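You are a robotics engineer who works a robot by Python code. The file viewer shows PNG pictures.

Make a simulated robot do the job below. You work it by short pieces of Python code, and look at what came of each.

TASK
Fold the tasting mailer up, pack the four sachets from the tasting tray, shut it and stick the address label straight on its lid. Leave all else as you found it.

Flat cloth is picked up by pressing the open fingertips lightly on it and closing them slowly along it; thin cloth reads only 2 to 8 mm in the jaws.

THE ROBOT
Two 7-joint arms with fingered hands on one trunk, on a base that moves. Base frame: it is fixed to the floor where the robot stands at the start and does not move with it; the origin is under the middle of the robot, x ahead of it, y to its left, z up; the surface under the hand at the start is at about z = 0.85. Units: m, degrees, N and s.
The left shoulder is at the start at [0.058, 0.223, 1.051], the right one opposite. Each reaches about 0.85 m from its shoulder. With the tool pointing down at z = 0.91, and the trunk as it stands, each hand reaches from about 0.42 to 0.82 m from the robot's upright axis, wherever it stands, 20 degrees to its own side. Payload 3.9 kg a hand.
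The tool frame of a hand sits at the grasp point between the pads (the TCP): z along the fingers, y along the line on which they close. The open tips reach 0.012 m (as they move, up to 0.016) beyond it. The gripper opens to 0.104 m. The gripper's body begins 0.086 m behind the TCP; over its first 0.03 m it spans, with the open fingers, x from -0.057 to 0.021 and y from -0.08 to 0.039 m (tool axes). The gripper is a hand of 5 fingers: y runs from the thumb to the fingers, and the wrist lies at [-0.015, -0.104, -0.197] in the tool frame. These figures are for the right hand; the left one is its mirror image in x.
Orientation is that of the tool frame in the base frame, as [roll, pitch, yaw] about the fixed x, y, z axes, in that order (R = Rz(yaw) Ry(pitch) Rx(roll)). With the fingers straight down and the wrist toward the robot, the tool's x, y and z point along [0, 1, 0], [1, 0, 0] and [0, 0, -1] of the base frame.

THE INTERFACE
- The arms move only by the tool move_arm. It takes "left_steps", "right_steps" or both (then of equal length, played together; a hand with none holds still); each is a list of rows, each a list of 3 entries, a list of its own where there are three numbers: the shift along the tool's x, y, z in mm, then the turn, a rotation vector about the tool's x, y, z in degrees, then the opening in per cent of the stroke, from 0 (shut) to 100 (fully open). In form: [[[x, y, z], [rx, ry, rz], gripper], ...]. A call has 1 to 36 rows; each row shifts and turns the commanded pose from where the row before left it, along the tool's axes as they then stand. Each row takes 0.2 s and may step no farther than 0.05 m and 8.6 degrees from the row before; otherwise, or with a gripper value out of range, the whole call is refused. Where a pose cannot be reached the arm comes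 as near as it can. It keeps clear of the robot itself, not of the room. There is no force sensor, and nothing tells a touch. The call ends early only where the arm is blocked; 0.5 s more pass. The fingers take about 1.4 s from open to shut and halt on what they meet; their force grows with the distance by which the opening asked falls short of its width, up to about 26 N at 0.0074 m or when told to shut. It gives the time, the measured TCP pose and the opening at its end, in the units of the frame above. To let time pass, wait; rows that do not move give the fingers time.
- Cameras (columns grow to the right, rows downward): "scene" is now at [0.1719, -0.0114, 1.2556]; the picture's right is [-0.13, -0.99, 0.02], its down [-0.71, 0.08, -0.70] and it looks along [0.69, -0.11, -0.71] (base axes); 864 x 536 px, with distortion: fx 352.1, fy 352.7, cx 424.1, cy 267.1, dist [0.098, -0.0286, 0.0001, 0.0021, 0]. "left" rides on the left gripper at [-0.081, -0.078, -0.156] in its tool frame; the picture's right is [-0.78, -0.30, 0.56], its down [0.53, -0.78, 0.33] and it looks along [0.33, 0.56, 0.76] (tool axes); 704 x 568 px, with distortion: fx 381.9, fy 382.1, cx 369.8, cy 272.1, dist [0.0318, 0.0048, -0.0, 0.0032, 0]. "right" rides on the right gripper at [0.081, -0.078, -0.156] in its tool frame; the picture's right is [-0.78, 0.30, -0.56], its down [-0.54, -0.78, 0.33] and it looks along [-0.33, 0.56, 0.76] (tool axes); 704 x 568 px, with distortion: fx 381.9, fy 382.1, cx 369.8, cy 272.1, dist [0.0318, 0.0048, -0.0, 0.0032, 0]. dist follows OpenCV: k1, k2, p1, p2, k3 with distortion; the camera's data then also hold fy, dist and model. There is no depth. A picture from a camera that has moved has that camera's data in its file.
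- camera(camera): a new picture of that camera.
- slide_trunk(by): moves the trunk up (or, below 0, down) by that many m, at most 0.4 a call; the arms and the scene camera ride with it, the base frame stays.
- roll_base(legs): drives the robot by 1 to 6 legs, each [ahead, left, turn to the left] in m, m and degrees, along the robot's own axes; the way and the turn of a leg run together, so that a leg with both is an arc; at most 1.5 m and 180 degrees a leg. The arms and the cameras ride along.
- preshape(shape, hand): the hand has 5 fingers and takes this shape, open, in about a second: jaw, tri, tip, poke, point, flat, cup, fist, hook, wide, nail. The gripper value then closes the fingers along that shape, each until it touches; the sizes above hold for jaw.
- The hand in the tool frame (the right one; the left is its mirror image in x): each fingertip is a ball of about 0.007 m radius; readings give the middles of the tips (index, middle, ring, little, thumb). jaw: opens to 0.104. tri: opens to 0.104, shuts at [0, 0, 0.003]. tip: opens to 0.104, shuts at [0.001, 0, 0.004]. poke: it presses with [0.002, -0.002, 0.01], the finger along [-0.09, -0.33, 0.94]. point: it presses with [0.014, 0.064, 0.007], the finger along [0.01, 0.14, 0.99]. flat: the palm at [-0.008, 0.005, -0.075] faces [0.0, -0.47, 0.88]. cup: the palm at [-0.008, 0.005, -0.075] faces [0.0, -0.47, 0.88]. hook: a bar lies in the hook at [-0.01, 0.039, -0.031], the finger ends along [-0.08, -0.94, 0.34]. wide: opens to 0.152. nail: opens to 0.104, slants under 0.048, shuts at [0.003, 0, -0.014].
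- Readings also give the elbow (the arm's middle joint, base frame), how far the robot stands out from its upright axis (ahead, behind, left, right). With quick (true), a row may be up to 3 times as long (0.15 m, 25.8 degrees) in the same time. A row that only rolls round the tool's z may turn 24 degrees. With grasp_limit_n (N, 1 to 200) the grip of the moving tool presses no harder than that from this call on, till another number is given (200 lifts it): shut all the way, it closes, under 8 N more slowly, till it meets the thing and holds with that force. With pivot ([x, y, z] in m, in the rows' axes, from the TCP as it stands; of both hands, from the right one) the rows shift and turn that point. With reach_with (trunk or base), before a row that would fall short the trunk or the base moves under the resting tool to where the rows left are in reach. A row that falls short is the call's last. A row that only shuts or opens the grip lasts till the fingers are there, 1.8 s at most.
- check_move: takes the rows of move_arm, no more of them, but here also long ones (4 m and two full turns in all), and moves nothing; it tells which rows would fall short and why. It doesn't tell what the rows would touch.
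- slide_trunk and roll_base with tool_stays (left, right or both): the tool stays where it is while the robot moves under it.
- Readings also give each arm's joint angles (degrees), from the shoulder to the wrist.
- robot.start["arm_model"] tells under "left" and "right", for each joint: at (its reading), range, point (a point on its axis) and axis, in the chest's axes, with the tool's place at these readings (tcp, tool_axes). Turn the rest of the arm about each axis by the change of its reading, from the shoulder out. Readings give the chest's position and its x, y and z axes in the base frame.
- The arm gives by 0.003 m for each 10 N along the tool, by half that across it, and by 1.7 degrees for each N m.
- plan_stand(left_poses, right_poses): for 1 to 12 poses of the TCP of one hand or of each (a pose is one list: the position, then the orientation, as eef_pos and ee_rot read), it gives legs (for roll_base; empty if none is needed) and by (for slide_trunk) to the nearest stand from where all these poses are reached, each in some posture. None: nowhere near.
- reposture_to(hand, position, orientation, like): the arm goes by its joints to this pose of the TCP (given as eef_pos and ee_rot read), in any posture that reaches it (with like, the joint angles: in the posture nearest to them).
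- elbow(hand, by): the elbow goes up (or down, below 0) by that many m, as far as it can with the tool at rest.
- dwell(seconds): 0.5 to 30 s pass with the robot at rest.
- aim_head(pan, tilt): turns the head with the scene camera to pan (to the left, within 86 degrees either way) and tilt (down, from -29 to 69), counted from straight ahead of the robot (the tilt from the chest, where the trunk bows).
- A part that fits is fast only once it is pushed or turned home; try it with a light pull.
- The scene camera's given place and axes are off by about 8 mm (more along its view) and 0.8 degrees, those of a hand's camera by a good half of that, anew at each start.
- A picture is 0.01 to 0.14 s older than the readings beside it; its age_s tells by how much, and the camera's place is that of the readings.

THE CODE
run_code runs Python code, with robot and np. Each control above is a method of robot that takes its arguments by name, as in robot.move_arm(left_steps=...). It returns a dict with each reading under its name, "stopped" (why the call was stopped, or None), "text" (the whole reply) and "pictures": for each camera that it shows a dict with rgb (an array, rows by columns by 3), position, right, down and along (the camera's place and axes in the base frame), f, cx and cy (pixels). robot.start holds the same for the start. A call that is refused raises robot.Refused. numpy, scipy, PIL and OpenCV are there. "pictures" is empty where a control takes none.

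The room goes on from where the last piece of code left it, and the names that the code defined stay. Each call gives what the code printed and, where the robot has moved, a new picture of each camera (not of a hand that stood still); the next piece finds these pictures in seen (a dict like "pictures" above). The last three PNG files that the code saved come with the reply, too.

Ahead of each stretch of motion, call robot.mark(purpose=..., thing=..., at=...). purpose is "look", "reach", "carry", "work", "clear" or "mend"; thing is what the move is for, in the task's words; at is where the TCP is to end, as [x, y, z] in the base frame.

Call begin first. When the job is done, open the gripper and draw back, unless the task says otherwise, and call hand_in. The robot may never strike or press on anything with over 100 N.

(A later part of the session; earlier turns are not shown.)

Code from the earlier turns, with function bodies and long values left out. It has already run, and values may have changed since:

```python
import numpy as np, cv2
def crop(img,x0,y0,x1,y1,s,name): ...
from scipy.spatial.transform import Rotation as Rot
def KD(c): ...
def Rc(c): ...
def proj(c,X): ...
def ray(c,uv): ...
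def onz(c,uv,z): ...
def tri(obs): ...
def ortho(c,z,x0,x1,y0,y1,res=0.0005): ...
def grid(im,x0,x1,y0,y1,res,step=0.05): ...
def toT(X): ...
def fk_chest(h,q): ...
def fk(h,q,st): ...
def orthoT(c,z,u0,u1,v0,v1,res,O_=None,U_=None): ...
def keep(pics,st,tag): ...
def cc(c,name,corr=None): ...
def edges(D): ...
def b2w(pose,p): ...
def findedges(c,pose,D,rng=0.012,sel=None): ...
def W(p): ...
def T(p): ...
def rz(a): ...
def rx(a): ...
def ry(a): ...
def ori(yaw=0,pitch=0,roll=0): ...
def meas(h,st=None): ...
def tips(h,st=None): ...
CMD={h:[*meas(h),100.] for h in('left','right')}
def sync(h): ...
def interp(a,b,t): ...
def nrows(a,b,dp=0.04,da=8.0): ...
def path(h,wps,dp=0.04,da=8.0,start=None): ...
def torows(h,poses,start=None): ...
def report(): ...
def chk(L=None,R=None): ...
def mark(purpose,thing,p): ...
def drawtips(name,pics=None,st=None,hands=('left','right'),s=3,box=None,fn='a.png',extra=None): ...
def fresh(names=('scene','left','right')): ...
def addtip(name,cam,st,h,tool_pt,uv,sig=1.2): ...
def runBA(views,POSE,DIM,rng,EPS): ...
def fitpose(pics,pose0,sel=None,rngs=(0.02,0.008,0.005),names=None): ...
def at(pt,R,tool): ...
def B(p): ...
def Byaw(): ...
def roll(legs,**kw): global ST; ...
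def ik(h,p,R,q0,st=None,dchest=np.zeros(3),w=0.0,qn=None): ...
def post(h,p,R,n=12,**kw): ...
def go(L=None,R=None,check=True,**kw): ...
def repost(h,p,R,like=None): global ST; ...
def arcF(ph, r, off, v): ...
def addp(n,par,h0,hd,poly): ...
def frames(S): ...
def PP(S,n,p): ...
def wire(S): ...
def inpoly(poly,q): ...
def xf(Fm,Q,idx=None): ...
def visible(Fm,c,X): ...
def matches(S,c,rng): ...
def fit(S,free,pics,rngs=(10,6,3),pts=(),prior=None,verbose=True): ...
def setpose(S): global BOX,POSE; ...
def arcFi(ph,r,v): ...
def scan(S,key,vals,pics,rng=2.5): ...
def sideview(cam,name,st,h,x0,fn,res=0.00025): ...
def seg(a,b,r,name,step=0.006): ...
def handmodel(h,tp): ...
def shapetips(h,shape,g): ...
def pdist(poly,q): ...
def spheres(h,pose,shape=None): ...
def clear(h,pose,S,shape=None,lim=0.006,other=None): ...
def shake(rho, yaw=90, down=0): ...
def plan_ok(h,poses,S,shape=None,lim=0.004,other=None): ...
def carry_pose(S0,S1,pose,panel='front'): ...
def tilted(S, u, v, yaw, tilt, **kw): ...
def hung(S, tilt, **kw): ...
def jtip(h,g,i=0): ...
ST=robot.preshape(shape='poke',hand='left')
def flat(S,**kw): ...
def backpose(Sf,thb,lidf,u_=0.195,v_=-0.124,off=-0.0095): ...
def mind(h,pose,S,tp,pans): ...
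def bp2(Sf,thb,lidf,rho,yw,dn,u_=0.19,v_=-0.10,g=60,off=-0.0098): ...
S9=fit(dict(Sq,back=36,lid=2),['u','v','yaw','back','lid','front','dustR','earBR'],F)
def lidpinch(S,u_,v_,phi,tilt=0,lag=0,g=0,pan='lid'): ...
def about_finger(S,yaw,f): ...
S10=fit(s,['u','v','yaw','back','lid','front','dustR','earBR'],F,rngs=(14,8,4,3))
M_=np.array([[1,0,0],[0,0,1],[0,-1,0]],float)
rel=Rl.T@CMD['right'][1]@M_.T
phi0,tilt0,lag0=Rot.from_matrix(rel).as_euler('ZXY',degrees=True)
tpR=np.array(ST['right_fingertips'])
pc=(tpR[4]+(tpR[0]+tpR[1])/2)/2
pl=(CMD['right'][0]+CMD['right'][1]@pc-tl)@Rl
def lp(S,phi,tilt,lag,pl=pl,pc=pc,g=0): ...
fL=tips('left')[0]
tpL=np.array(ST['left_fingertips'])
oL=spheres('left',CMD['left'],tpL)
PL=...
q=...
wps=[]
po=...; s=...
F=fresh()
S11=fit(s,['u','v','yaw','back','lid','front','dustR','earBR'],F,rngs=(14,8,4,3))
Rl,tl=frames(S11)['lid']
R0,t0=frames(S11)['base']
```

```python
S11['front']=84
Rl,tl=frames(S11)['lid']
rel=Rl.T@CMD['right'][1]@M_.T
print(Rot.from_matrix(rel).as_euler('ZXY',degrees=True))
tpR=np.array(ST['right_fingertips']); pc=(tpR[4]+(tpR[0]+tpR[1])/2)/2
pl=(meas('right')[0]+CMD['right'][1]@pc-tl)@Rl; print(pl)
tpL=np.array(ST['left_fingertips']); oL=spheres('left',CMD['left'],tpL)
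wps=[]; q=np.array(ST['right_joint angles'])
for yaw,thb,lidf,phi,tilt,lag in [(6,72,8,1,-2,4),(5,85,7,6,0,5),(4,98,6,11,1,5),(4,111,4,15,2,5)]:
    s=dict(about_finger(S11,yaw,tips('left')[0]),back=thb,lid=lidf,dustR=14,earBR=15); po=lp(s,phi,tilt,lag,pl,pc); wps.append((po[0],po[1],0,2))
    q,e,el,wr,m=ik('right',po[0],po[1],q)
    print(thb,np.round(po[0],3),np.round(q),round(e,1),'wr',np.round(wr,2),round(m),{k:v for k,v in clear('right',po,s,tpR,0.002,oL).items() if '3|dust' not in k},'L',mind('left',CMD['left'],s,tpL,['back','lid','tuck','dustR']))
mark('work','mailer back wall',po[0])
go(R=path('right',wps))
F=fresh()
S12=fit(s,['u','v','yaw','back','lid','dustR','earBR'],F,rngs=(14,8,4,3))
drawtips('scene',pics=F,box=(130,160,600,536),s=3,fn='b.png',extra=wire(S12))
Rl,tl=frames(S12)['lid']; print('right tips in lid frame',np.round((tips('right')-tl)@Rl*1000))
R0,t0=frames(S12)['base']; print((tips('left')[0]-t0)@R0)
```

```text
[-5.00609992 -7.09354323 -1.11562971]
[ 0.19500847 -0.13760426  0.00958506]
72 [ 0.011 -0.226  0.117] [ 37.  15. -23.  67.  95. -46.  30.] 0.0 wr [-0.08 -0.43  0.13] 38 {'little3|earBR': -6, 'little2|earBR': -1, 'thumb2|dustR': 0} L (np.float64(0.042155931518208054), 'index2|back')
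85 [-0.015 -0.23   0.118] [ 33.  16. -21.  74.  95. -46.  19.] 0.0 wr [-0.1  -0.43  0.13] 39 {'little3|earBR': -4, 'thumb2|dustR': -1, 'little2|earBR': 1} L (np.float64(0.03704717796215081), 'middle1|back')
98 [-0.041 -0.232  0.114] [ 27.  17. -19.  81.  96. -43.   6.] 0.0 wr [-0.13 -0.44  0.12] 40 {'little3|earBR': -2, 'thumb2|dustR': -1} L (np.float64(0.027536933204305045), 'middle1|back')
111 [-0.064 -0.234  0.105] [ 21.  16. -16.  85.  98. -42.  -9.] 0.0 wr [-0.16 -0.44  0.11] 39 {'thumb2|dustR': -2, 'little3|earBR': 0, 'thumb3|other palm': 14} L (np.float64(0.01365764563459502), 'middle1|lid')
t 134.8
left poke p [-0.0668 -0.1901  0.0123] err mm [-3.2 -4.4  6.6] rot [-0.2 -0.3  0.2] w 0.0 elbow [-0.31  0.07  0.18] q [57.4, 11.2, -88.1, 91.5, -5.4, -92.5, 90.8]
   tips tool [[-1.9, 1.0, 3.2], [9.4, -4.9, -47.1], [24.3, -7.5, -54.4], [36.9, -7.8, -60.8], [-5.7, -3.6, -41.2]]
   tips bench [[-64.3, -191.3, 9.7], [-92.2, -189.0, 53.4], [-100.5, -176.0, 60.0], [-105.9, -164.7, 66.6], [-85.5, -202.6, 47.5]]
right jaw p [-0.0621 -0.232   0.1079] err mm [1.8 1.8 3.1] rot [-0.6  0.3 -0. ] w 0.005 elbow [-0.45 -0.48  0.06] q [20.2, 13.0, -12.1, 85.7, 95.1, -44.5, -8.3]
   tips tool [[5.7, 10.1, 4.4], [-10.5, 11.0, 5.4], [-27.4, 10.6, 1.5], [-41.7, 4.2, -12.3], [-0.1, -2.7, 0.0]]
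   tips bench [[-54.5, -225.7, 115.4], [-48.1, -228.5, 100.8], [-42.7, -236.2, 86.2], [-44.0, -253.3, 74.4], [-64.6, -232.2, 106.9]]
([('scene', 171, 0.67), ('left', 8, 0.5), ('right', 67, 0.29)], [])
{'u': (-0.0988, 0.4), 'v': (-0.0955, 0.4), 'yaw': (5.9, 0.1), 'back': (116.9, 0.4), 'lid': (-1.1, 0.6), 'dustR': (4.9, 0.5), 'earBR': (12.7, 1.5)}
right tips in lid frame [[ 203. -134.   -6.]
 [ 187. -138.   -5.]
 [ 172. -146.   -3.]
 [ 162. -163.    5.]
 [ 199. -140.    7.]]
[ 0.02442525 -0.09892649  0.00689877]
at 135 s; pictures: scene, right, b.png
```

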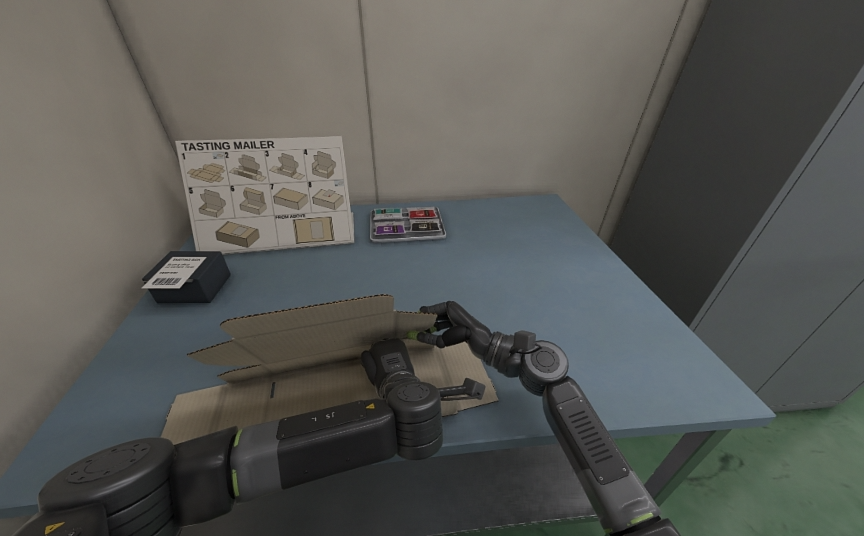

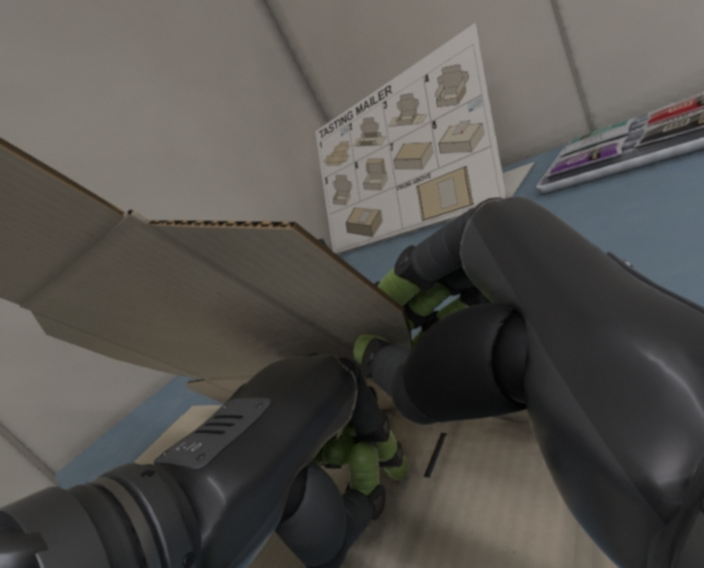

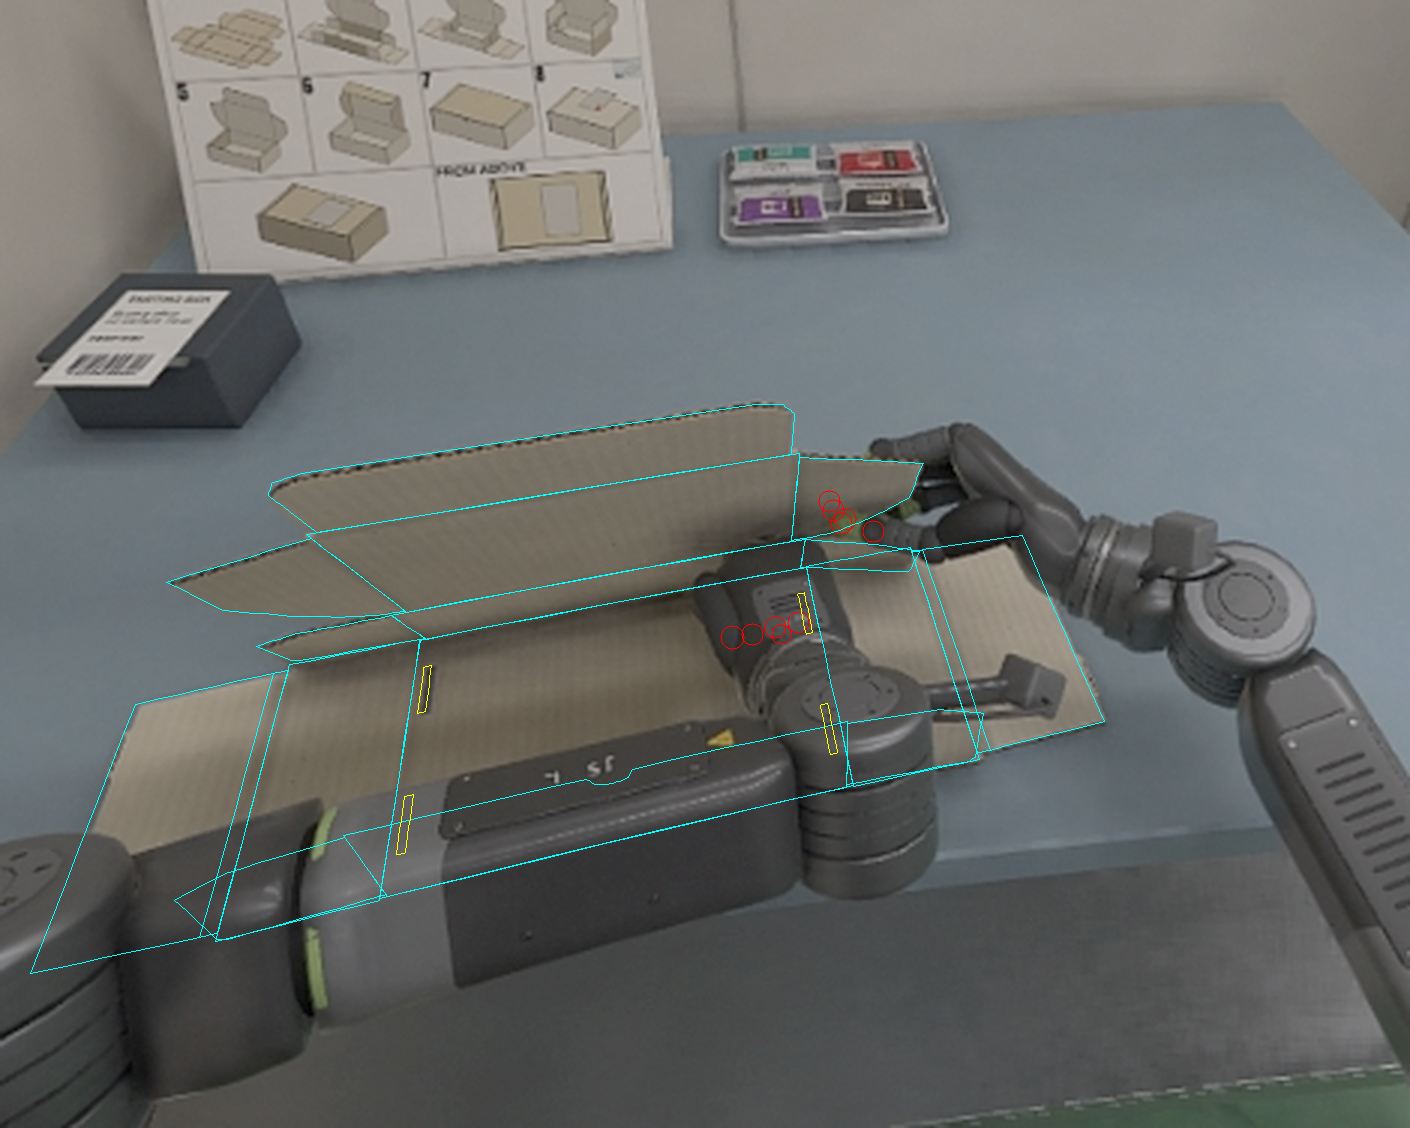

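```python
S12['front']=84
tpL=np.array(ST['left_fingertips']); tpR=np.array(ST['right_fingertips'])
RLc=CMD['left'][1]; p0=CMD['left'][0]
wl=[(p0+np.array([-0.022,0.02,0.04]),RLc,None),(np.array([-0.105,-0.02,0.075]),ori(-5,22,0),None),(np.array([-0.11,0.09,0.10]),ori(-30,12,0),None),(np.array([-0.10,0.15,0.11]),ori(-55,0,0),None)]
Ll=path('left',wl); print(len(Ll))
q=np.array(ST['left_joint angles'])
for i,po in enumerate(Ll):
    q,e,el,wr,m=ik('left',po[0],po[1],q); print(i,np.round(po[0],3),np.round(q),round(e,1),'el',np.round(el,2),'wr',np.round(wr,2),round(m),clear('left',po,S12,tpL,0.004))
Rl,tl=frames(S12)['lid']
rel=Rl.T@CMD['right'][1]@M_.T
print(Rot.from_matrix(rel).as_euler('ZXY',degrees=True))
pc=(tpR[4]+(tpR[0]+tpR[1])/2)/2
pl=(CMD['right'][0]+CMD['right'][1]@pc-tl)@Rl; print(pl)
q=np.array(ST['right_joint angles']); oL=spheres('left',Ll[-1],tpL)
for thb,lidf,phi,tilt,lag in [(117,-1,15,2,5),(127,-2,18,6,7),(138,-3,22,10,9),(143,-4,24,12,10)]:
    s=dict(S12,back=thb,lid=lidf,dustR=5-tilt,earBR=10); po=lp(s,phi,tilt,lag,pl,pc)
    q,e,el,wr,m=ik('right',po[0],po[1],q)
    print(thb,np.round(po[0],3),np.round(q),round(e,1),'wr',np.round(wr,2),'el',np.round(el,2),round(m),{k:v for k,v in clear('right',po,s,tpR,0.006,oL).items() if '3|dust' not in k},'L',mind('left',Ll[-1],s,tpL,['back','lid','tuck','dustL']))
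```

```text
14
0 [-0.075 -0.176  0.026] [ 44.  11. -71.  96. -18. -91.  75.] 0.0 el [-0.36  0.07  0.13] wr [-0.25 -0.21  0.16] 24 {}
1 [-0.086 -0.166  0.046] [ 37.  10. -61. 101. -23. -92.  65.] 0.0 el [-0.38  0.07  0.1 ] wr [-0.26 -0.2   0.18] 23 {}
2 [-0.09  -0.129  0.053] [ 30.  15. -52. 109. -21. -86.  56.] 0.0 el [-0.41  0.1   0.09] wr [-0.27 -0.15  0.19] 29 {'middle1|lid': 3}
3 [-0.095 -0.093  0.06 ] [ 24.  18. -41. 115. -16. -79.  47.] 0.0 el [-0.45  0.12  0.08] wr [-0.27 -0.09  0.2 ] 29 {'middle1|lid': 0, 'ring1|lid': 1, 'palm|lid': 2, 'index1|lid': 3}
4 [-0.1   -0.056  0.068] [ 21.  26. -36. 120.  -5. -74.  43.] 0.0 el [-0.46  0.16  0.08] wr [-0.27 -0.04  0.21] 24 {'palm|lid': -4, 'middle1|lid': -4, 'ring1|lid': -4, 'little1|lid': 0, 'index1|lid': 0, 'middle2|lid': 3}
5 [-0.105 -0.02   0.075] [ 19.  34. -30. 122.   6. -69.  39.] 0.0 el [-0.48  0.2   0.1 ] wr [-0.27  0.01  0.22] 22 {'palm|dustL': -10, 'ring1|lid': -9, 'middle1|lid': -8, 'palm|lid': -7, 'little1|dustL': -6, 'index1|lid': -3, 'ring1|dustL': -2}
6 [-0.106  0.008  0.081] [ 22.  44. -29. 122.  20. -63.  35.] 0.0 el [-0.48  0.25  0.14] wr [-0.26  0.05  0.23] 22 {'palm|dustL': -17, 'palm|lid': -12, 'middle1|lid': -9, 'index1|lid': -9, 'little1|dustL': -9, 'ring1|dustL': -9, 'little2|dustL': -8}
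7 [-0.108  0.035  0.088] [ 23.  51. -28. 119.  35. -57.  27.] 0.0 el [-0.49  0.28  0.17] wr [-0.25  0.1   0.25] 25 {'palm|dustL': -17, 'index1|dustL': -9, 'ring1|dustL': -8, 'middle1|dustL': -7, 'ring2|dustL': -7, 'little2|dustL': -6, 'middle2|dustL': -6}
8 [-0.109  0.062  0.094] [ 25.  57. -27. 115.  51. -53.  15.] 0.0 el [-0.49  0.3   0.2 ] wr [-0.24  0.14  0.26] 29 {'palm|dustL': -15, 'index1|dustL': -9, 'index2|dustL': -8, 'ring2|dustL': -6, 'middle2|dustL': -6, 'middle1|dustL': -1, 'ring1|dustL': 0}
9 [-0.11  0.09  0.1 ] [ 29.  63. -29. 110.  67. -50.   1.] 0.0 el [-0.49  0.31  0.23] wr [-0.23  0.17  0.27] 34 {'index2|dustL': -8, 'index1|dustL': -7, 'palm|dustL': -4, 'middle2|dustL': 2}
10 [-0.108  0.105  0.103] [ 38.  66. -38. 104.  79. -51. -11.] 0.0 el [-0.48  0.32  0.25] wr [-0.21  0.2   0.28] 40 {'index1|dustL': -1, 'index2|dustL': 0}
11 [-0.105  0.12   0.105] [ 44.  66. -42.  99.  88. -56. -22.] 0.0 el [-0.47  0.32  0.26] wr [-0.19  0.21  0.29] 45 {}
12 [-0.103  0.135  0.108] [ 50.  64. -45.  92.  94. -62. -33.] 0.0 el [-0.46  0.32  0.27] wr [-0.17  0.23  0.3 ] 52 {}
13 [-0.1   0.15  0.11] [ 57.  63. -51.  86.  99. -68. -42.] 0.0 el [-0.44  0.31  0.28] wr [-0.15  0.24  0.31] 47 {}
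[15.8065088   0.51240178  6.20961535]
[ 0.19508182 -0.13919597  0.00389431]
117 [-0.064 -0.234  0.105] [ 22.  15. -15.  83. 100. -45. -12.] 0.0 wr [-0.15 -0.44  0.1 ] el [-0.45 -0.5   0.07] 38 {'little3|earBR': 2, 'thumb2|dustR': 3, 'middle2|dustR': 5} L (np.float64(0.03625280467323536), 'index1|dustL')
127 [-0.08  -0.236  0.094] [ 20.  15. -14.  85. 101. -47. -21.] 0.0 wr [-0.16 -0.44  0.1 ] el [-0.46 -0.5   0.06] 38 {'middle2|dustR': 3, 'little3|earBR': 4, 'thumb2|dustR': 4} L (np.float64(0.049331126298590516), 'index1|dustL')
138 [-0.096 -0.237  0.079] [ 16.  15. -13.  87. 101. -46. -30.] 0.0 wr [-0.18 -0.44  0.09] el [-0.48 -0.5   0.06] 38 {'middle2|dustR': 0, 'index2|dustR': 3, 'ring2|dustR': 5} L (np.float64(0.06686097826258668), 'index2|dustL')
143 [-0.102 -0.238  0.071] [ 15.  16. -13.  89. 100. -45. -33.] 0.0 wr [-0.19 -0.44  0.08] el [-0.49 -0.5   0.06] 39 {'middle2|dustR': -1, 'index2|dustR': 2, 'ring2|dustR': 5} L (np.float64(0.07419563628689381), 'index2|dustL')
at 135 s; pictures: none, as the robot has not moved
```

```python
wl=[(p0+np.array([-0.012,0.012,0.02]),ori(8,26,0),None),(np.array([-0.100,-0.02,0.028]),ori(0,26,0),None),(np.array([-0.115,0.10,0.032]),ori(-10,24,0),None),(np.array([-0.115,0.16,0.07]),ori(-35,10,0),None)]
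Ll=path('left',wl); print(len(Ll))
q=np.array(ST['left_joint angles'])
for i,po in enumerate(Ll):
    q,e,el,wr,m=ik('left',po[0],po[1],q); print(i,np.round(po[0],3),np.round(q),round(e,1),'el',np.round(el,2),'wr',np.round(wr,2),round(m),clear('left',po,S12,tpL,0.004))
print(mind('left',Ll[-1],dict(S12,back=143,lid=0),tpL,['back','lid','tuck','dustL']))
chk(L=Ll); print(ST['stands out'],T(np.array(ST['chest position'])))
```

```text
13
0 [-0.076 -0.174  0.026] [ 52.  18. -82. 100. -10. -87.  87.] 0.0 el [-0.33  0.11  0.16] wr [-0.26 -0.18  0.16] 28 {}
1 [-0.082 -0.135  0.026] [ 45.  24. -73. 106. -13. -83.  80.] 0.0 el [-0.37  0.15  0.14] wr [-0.26 -0.14  0.16] 32 {}
2 [-0.088 -0.097  0.027] [ 35.  29. -62. 111. -15. -76.  71.] 0.0 el [-0.41  0.17  0.12] wr [-0.27 -0.09  0.16] 33 {}
3 [-0.094 -0.058  0.027] [ 27.  33. -52. 115. -13. -69.  64.] 0.0 el [-0.45  0.19  0.11] wr [-0.27 -0.05  0.16] 29 {}
4 [-0.1   -0.02   0.028] [ 18.  36. -40. 117.  -9. -62.  56.] 0.0 el [-0.49  0.21  0.11] wr [-0.28 -0.    0.16] 27 {}
5 [-0.104  0.01   0.029] [ 14.  40. -34. 118.  -3. -56.  51.] 0.0 el [-0.51  0.23  0.11] wr [-0.28  0.03  0.16] 26 {}
6 [-0.108  0.04   0.03 ] [ 12.  46. -30. 118.   4. -50.  48.] 0.0 el [-0.52  0.25  0.13] wr [-0.28  0.07  0.16] 26 {}
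7 [-0.111  0.07   0.031] [  9.  52. -27. 117.  11. -44.  46.] 0.0 el [-0.53  0.28  0.16] wr [-0.28  0.11  0.17] 27 {}
8 [-0.115  0.1    0.032] [  8.  59. -26. 115.  17. -36.  44.] 0.0 el [-0.54  0.3   0.19] wr [-0.29  0.15  0.17] 29 {}
9 [-0.115  0.115  0.042] [ 14.  66. -31. 112.  35. -32.  33.] 0.0 el [-0.53  0.32  0.23] wr [-0.27  0.17  0.19] 32 {}
10 [-0.115  0.13   0.051] [ 24.  72. -39. 109.  56. -28.  15.] 0.0 el [-0.52  0.33  0.26] wr [-0.26  0.2   0.21] 35 {}
11 [-0.115  0.145  0.061] [ 30.  73. -42. 104.  78. -32.  -7.] 0.0 el [-0.52  0.34  0.27] wr [-0.24  0.23  0.23] 40 {}
12 [-0.115  0.16   0.07 ] [ 35.  72. -42.  98.  92. -41. -24.] 0.0 el [-0.51  0.33  0.28] wr [-0.22  0.25  0.25] 46 {}
(np.float64(0.07369158758131882), 'index1|dustL')
every row is in reach
left fingertips at the last pose, as now bent (base frame): [[0.494, 0.188, 0.917], [0.496, 0.205, 0.965], [0.506, 0.218, 0.972], [0.515, 0.226, 0.978], [0.484, 0.195, 0.959]]
[0.585, 0.354, 0.323, 0.356] [-0.61865032 -0.19630922  0.3596    ]
at 135 s; pictures: scene
```

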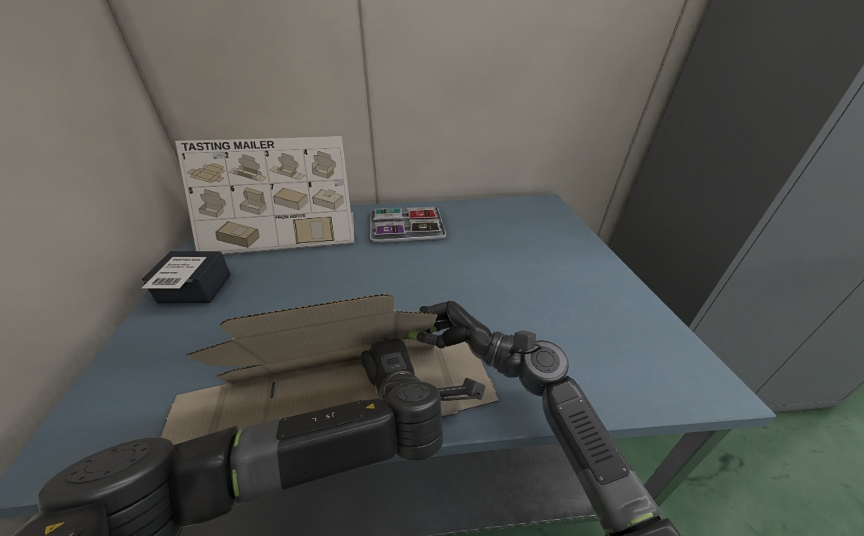

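```python
wl=[(p0+np.array([-0.012,0.012,0.02]),ori(8,26,0),None,2),(np.array([-0.100,-0.02,0.028]),ori(0,26,0),None),(np.array([-0.112,0.125,0.034]),ori(-8,24,0),None)]
Ll=path('left',wl); print(len(Ll))
for th_ in (125,135,143): print(mind('left',Ll[-1],dict(S12,back=th_,lid=0),tpL,['back','lid','tuck','dustL']))
mark('clear','mailer',Ll[-1][0])
go(L=Ll)
F=fresh()
S13=fit(S12,['u','v','yaw','back','lid','dustR','earBR','front'],F,rngs=(14,8,4,3))
drawtips('scene',pics=F,box=(130,160,600,536),s=3,fn='b.png',extra=wire(S13))
Rl,tl=frames(S13)['lid']; print('right tips in lid frame',np.round((tips('right')-tl)@Rl*1000))
```

```text
10
(np.float64(0.02372467874192237), 'palm|dustL')
(np.float64(0.02699801528580799), 'palm|dustL')
(np.float64(0.037966269909215256), 'palm|dustL')
t 138.1
left poke p [-0.1117  0.1243  0.0312] err mm [ 0.3 -0.7 -2.8] rot [ 0.5 -0.1 -0.1] w 0.0 elbow [-0.49  0.34  0.3 ] q [57.2, 74.8, -88.6, 114.3, -5.2, -32.5, 89.7]
   tips tool [[-3.6, 0.4, 3.6], [9.4, -4.9, -47.1], [24.3, -7.5, -54.4], [36.9, -7.8, -60.8], [-5.7, -3.6, -41.2]]
   tips bench [[-110.4, 120.5, 28.1], [-133.4, 136.9, 72.4], [-136.6, 152.4, 78.1], [-137.7, 165.3, 83.8], [-132.0, 121.5, 67.6]]
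right jaw p [-0.0631 -0.2315  0.1094] err mm [0.8 2.2 4.6] rot [-0.3  0.4 -0.2] w 0.0058 elbow [-0.45 -0.49  0.06] q [20.3, 13.1, -12.1, 85.7, 95.3, -44.8, -8.4]
   tips tool [[5.7, 10.1, 4.4], [-10.9, 11.7, 4.0], [-28.9, 8.7, 0.5], [-41.7, 4.2, -12.3], [2.1, -2.1, -0.4]]
   tips bench [[-55.6, -225.2, 117.0], [-48.3, -229.3, 102.5], [-44.9, -237.1, 86.0], [-44.8, -252.8, 75.9], [-65.9, -231.6, 110.7]]
([('scene', 324, 0.46), ('left', 70, 0.59), ('right', 150, 0.26)], [])
{'u': (-0.1056, 0.2), 'v': (-0.0945, 0.2), 'yaw': (4.4, 0.1), 'back': (112.4, 0.3), 'lid': (-1.7, 0.4), 'dustR': (3.2, 0.4), 'earBR': (4.9, 1.0), 'front': (82.1, 0.2)}
right tips in lid frame [[ 201. -134.   -5.]
 [ 185. -139.   -7.]
 [ 168. -147.   -4.]
 [ 159. -162.    1.]
 [ 199. -140.    7.]]
at 138 s; pictures: scene, left, b.png
```

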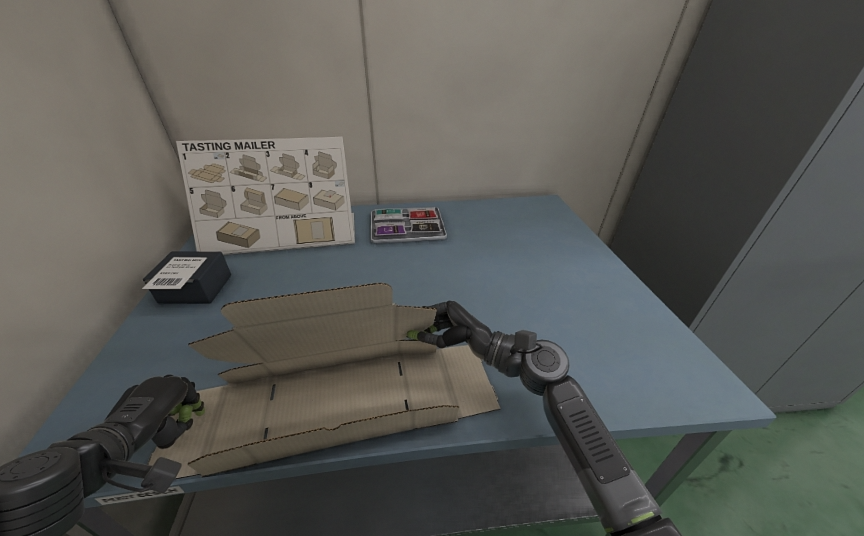

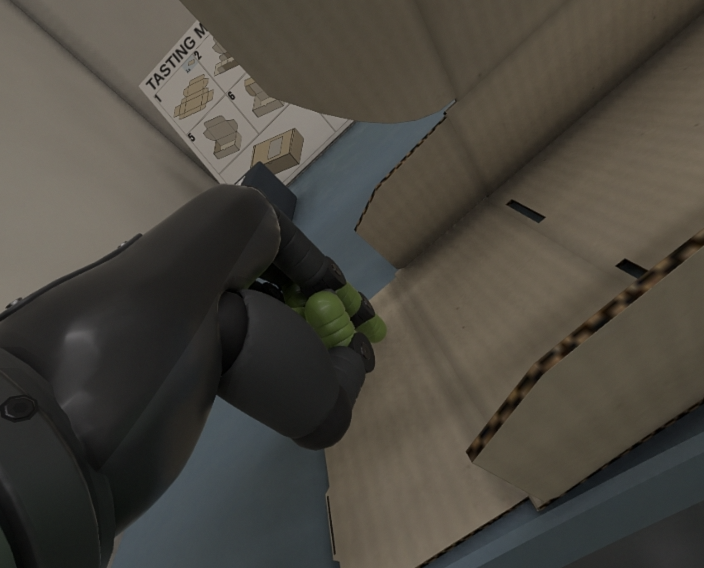

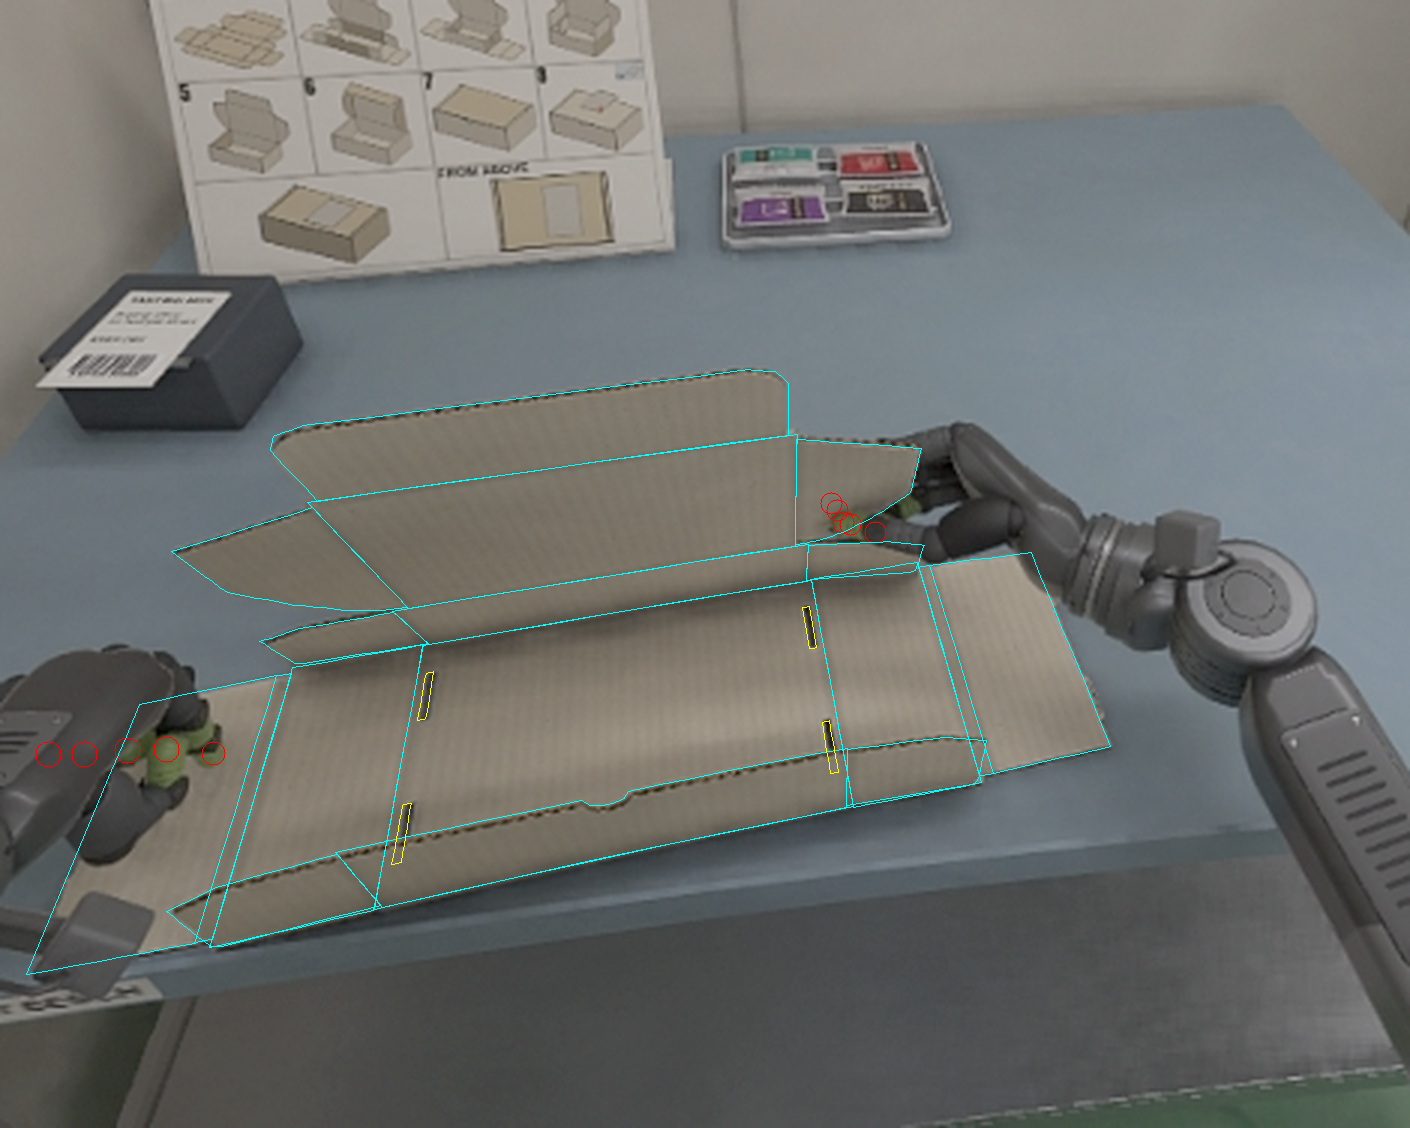

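```python
tpR=np.array(ST['right_fingertips']); pc=(tpR[4]+(tpR[0]+tpR[1])/2)/2
Rl,tl=frames(S13)['lid']; print(Rot.from_matrix(Rl.T@CMD['right'][1]@M_.T).as_euler('ZXY',degrees=True))
pl=(CMD['right'][0]+CMD['right'][1]@pc-tl)@Rl; print(pl)
wps=[]
for du,yaw,thb,lidf,phi,tilt,lag in [(-0.003,3.5,122,-2,17,3,4),(-0.006,2.5,131,-3,19,6,6),(-0.008,2,139,-3,22,9,8)]:
    s=dict(S13,u=S13['u']+du,yaw=yaw,back=thb,lid=lidf); po=lp(s,phi,tilt,lag,pl,pc); wps.append((po[0],po[1],0,2))
    print(np.round(po[0],3),{k:v for k,v in clear('right',po,s,tpR,0.006).items() if 'dust' not in k})
mark('work','mailer back wall',po[0])
go(R=path('right',wps)+[po]*6)
F=fresh()
S14=fit(s,['u','v','yaw','back','lid','dustR','earBR','front'],F,rngs=(14,8,4,3))
drawtips('scene',pics=F,box=(130,160,600,536),s=3,fn='b.png',extra=wire(S14))
Rl,tl=frames(S14)['lid']; print('right tips in lid frame',np.round((tips('right')-tl)@Rl*1000))
```

```text
[15.23958924  0.54942477  0.99969407]
[ 0.19157209 -0.14020667  0.00290014]
[-0.085 -0.235  0.096] {'little3|earBR': -1, 'little2|earBR': 5}
[-0.104 -0.237  0.085] {'little3|earBR': 1, 'ring3|earBR': 6}
[-0.118 -0.237  0.074] {'little3|earBR': 3}
t 140.5
left poke p [-0.1122  0.1245  0.0315] err mm [-0.2 -0.5 -2.5] rot [ 0.4 -0.1 -0.1] w 0.0 elbow [-0.49  0.34  0.3 ] q [57.2, 74.9, -88.6, 114.2, -5.3, -32.4, 89.7]
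   tips tool [[-3.6, 0.4, 3.6], [9.4, -4.9, -47.1], [24.3, -7.5, -54.4], [36.9, -7.8, -60.8], [-5.7, -3.6, -41.2]]
   tips bench [[-110.9, 120.6, 28.4], [-134.0, 137.1, 72.7], [-137.2, 152.6, 78.3], [-138.2, 165.5, 84.0], [-132.6, 121.6, 67.8]]
right jaw p [-0.1179 -0.2363  0.0793] err mm [0.2 0.7 5.4] rot [-0.4  0.4 -0.4] w 0.0058 elbow [-0.52 -0.48  0.04] q [8.4, 11.9, -8.5, 94.9, 97.5, -44.5, -32.0]
   tips tool [[4.1, 9.9, 3.3], [-9.4, 12.2, 4.4], [-28.2, 9.0, 1.8], [-41.7, 4.2, -12.3], [1.9, -3.2, -0.3]]
   tips bench [[-111.9, -230.6, 86.9], [-102.1, -234.2, 78.0], [-94.1, -243.9, 63.3], [-91.9, -262.4, 55.8], [-121.6, -236.3, 78.9]]
([('scene', 318, 0.31), ('left', 33, 0.5), ('right', 152, 0.3)], [])
{'u': (-0.1154, 0.1), 'v': (-0.0943, 0.2), 'yaw': (2.1, 0.0), 'back': (137.1, 0.3), 'lid': (-1.7, 0.4), 'dustR': (6.8, 0.3), 'earBR': (-129.7, 1.9), 'front': (80.9, 0.2)}
right tips in lid frame [[ 197. -136.   -5.]
 [ 183. -140.   -6.]
 [ 168. -150.   -0.]
 [ 161. -169.    4.]
 [ 198. -142.    7.]]
at 141 s; pictures: scene, right, b.png
```

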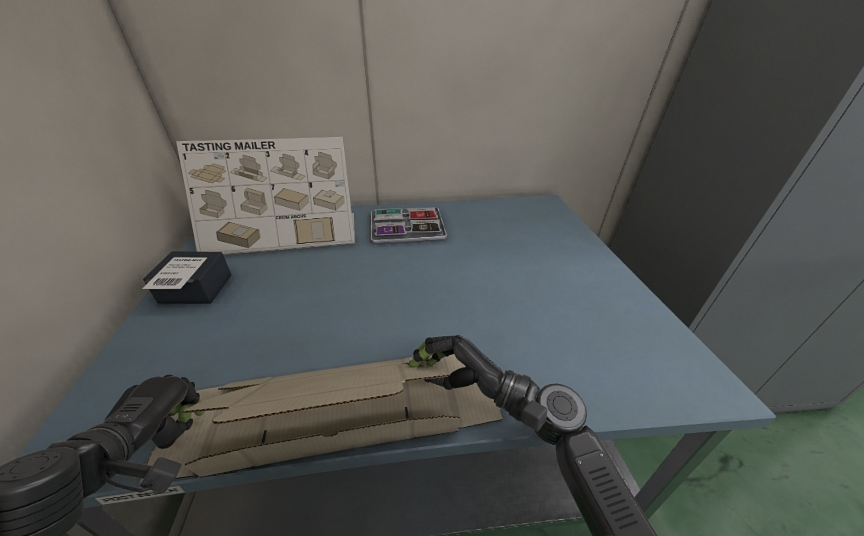

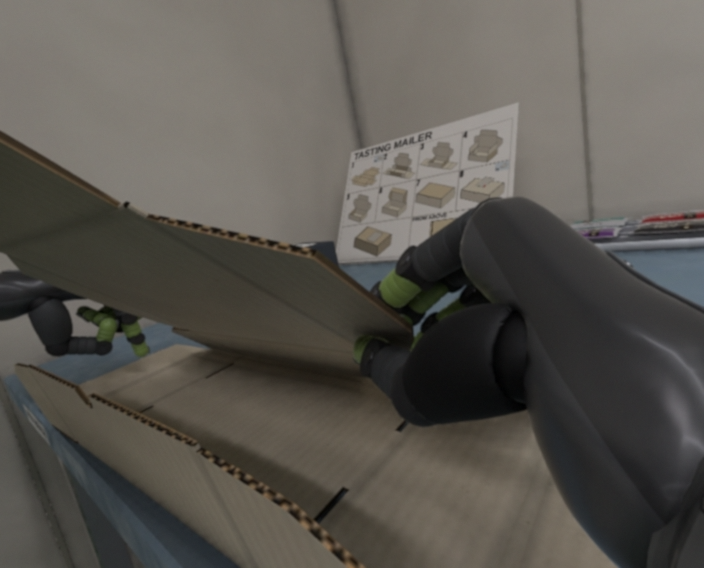

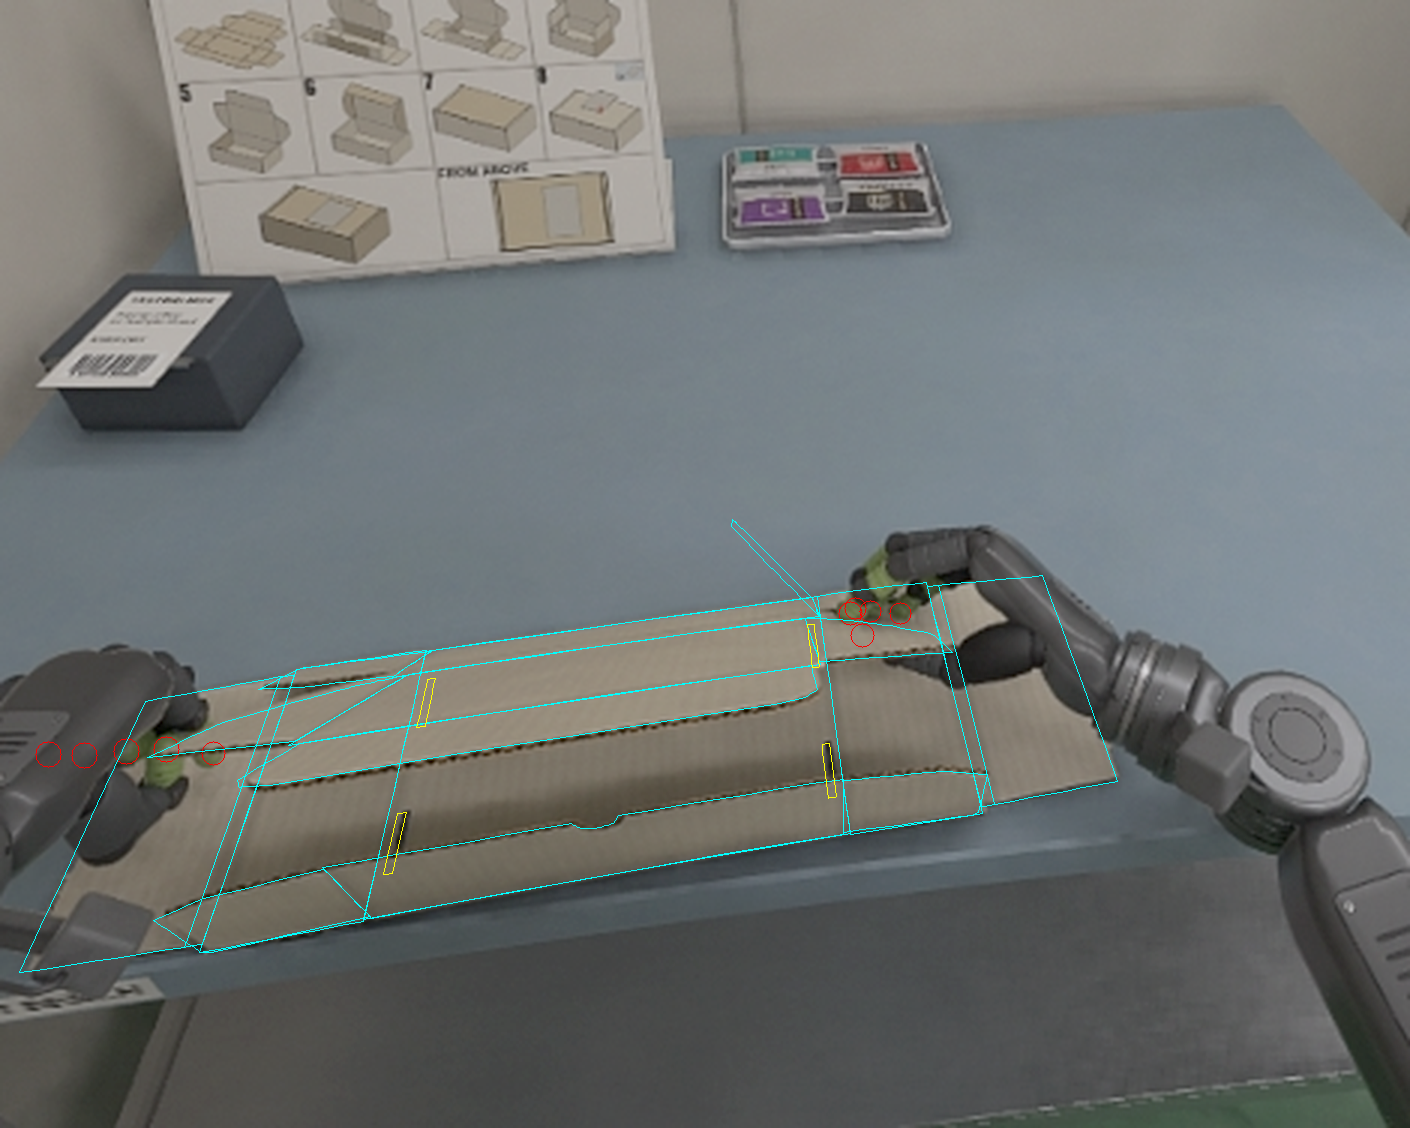

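```python
S14['earBR']=8
tpR=np.array(ST['right_fingertips']); pc=(tpR[4]+(tpR[0]+tpR[1])/2)/2
Rl,tl=frames(S14)['lid']; e0=Rot.from_matrix(Rl.T@CMD['right'][1]@M_.T).as_euler('ZXY',degrees=True); print(e0)
pl=(CMD['right'][0]+CMD['right'][1]@pc-tl)@Rl; print(pl)
wps=[]; q=np.array(ST['right_joint angles'])
for u_,v_,yaw,thb,lidf,phi,tilt,lag,dr in [(-0.125,-0.14,-0.5,135,-2,e0[0],e0[1],e0[2],0),(-0.134,-0.185,-3,130,-2,e0[0],e0[1]-1,e0[2],0),(-0.134,-0.185,-3,116,-2,18,4,3,0.001),(-0.134,-0.185,-3,103,-2,15,2,1,0.002),(-0.134,-0.185,-3,90,-2,13,1,0,0.004)]:
    s=dict(S14,u=u_,v=v_,yaw=yaw,back=thb,lid=lidf); po=lp(s,phi,tilt,lag,pl+[dr,0,0],pc); wps.append((po[0],po[1],0,2))
    q,e,el,wr,m=ik('right',po[0],po[1],q)
    print(np.round(po[0],3),np.round(q),round(e,1),'wr',np.round(wr,2),'el',np.round(el,2),round(m),{k:v for k,v in clear('right',po,s,tpR,0.006).items() if 'dust' not in k})
mark('work','mailer back wall',po[0])
go(R=path('right',wps))
F=fresh()
S15=fit(s,['u','v','yaw','back','lid','dustR','earBR','front','pit'],F,rngs=(14,8,4,3))
drawtips('scene',pics=F,box=(170,130,640,536),s=3,fn='b.png',extra=wire(S15))
Rl,tl=frames(S15)['lid']; print('right tips in lid frame',np.round((tips('right')-tl)@Rl*1000))
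```

```text
[22.14877331  8.72447038  7.50132509]
[ 0.1903809  -0.14073417  0.00510432]
[-0.131 -0.283  0.077] [  5.  18.  -6.  99. 100. -43. -28.] 0.0 wr [-0.24 -0.48  0.08] el [-0.54 -0.52  0.05] 41 {'little3|earBR': 1}
[-0.14  -0.327  0.084] [  1.  20.   0. 102.  97. -45. -19.] 0.0 wr [-0.26 -0.52  0.1 ] el [-0.56 -0.53  0.05] 42 {'little3|earBR': 1, 'ring3|earBR': 5}
[-0.118 -0.329  0.101] [  6.  22.  -1. 100.  95. -46.  -6.] 0.0 wr [-0.23 -0.52  0.11] el [-0.53 -0.54  0.06] 44 {'little3|earBR': -1, 'ring3|earBR': 6}
[-0.095 -0.33   0.112] [ 12.  24.  -5.  97.  92. -47.  11.] 0.0 wr [-0.21 -0.52  0.13] el [-0.5  -0.55  0.07] 47 {'little3|earBR': -2, 'little2|earBR': 5}
[-0.069 -0.331  0.119] [ 18.  28. -10.  93.  88. -48.  27.] 0.0 wr [-0.18 -0.52  0.15] el [-0.47 -0.57  0.09] 51 {'little3|earBR': 0, 'little2|earBR': 5}
t 143.1
left poke p [-0.1115  0.1242  0.0313] err mm [ 0.5 -0.8 -2.7] rot [ 0.5  0.  -0.1] w 0.0 elbow [-0.49  0.34  0.3 ] q [57.5, 75.0, -88.6, 114.5, -4.9, -32.5, 89.4]
   tips tool [[-3.6, 0.4, 3.6], [9.4, -4.9, -47.1], [24.3, -7.5, -54.4], [36.9, -7.8, -60.8], [-5.7, -3.6, -41.2]]
   tips bench [[-110.3, 120.4, 28.2], [-133.3, 136.7, 72.5], [-136.5, 152.2, 78.2], [-137.6, 165.0, 83.9], [-131.9, 121.2, 67.6]]
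right jaw p [-0.068  -0.3315  0.1178] err mm [ 1.4 -0.5 -0.8] rot [-0.1 -0.   0.1] w 0.0058 elbow [-0.47 -0.57  0.09] q [18.6, 29.1, -11.0, 93.9, 89.0, -46.7, 28.4]
   tips tool [[6.5, 10.8, 3.2], [-12.3, 11.5, 4.5], [-26.8, 0.8, -2.1], [-41.7, 4.2, -12.3], [3.0, -1.1, -1.3]]
   tips bench [[-56.8, -327.3, 123.0], [-57.0, -330.3, 104.3], [-68.5, -339.6, 92.1], [-66.1, -352.9, 79.8], [-69.0, -332.1, 121.1]]
([('scene', 135, 1.0), ('left', 1, 0.39), ('right', 23, 0.59)], [])
{'u': (-0.1387, 0.4), 'v': (-0.1958, 0.5), 'yaw': (3.0, 0.2), 'back': (100.1, 1.2), 'lid': (-16.6, 1.8), 'dustR': (-11.9, 1.2), 'earBR': (15.9, 1.0), 'front': (71.9, 1.0), 'pit': (-3.7, 0.5)}
right tips in lid frame [[ 198. -136.  -11.]
 [ 179. -139.  -12.]
 [ 166. -147.   -0.]
 [ 154. -161.   -2.]
 [ 195. -140.    1.]]
at 143 s; pictures: scene, right, b.png
```

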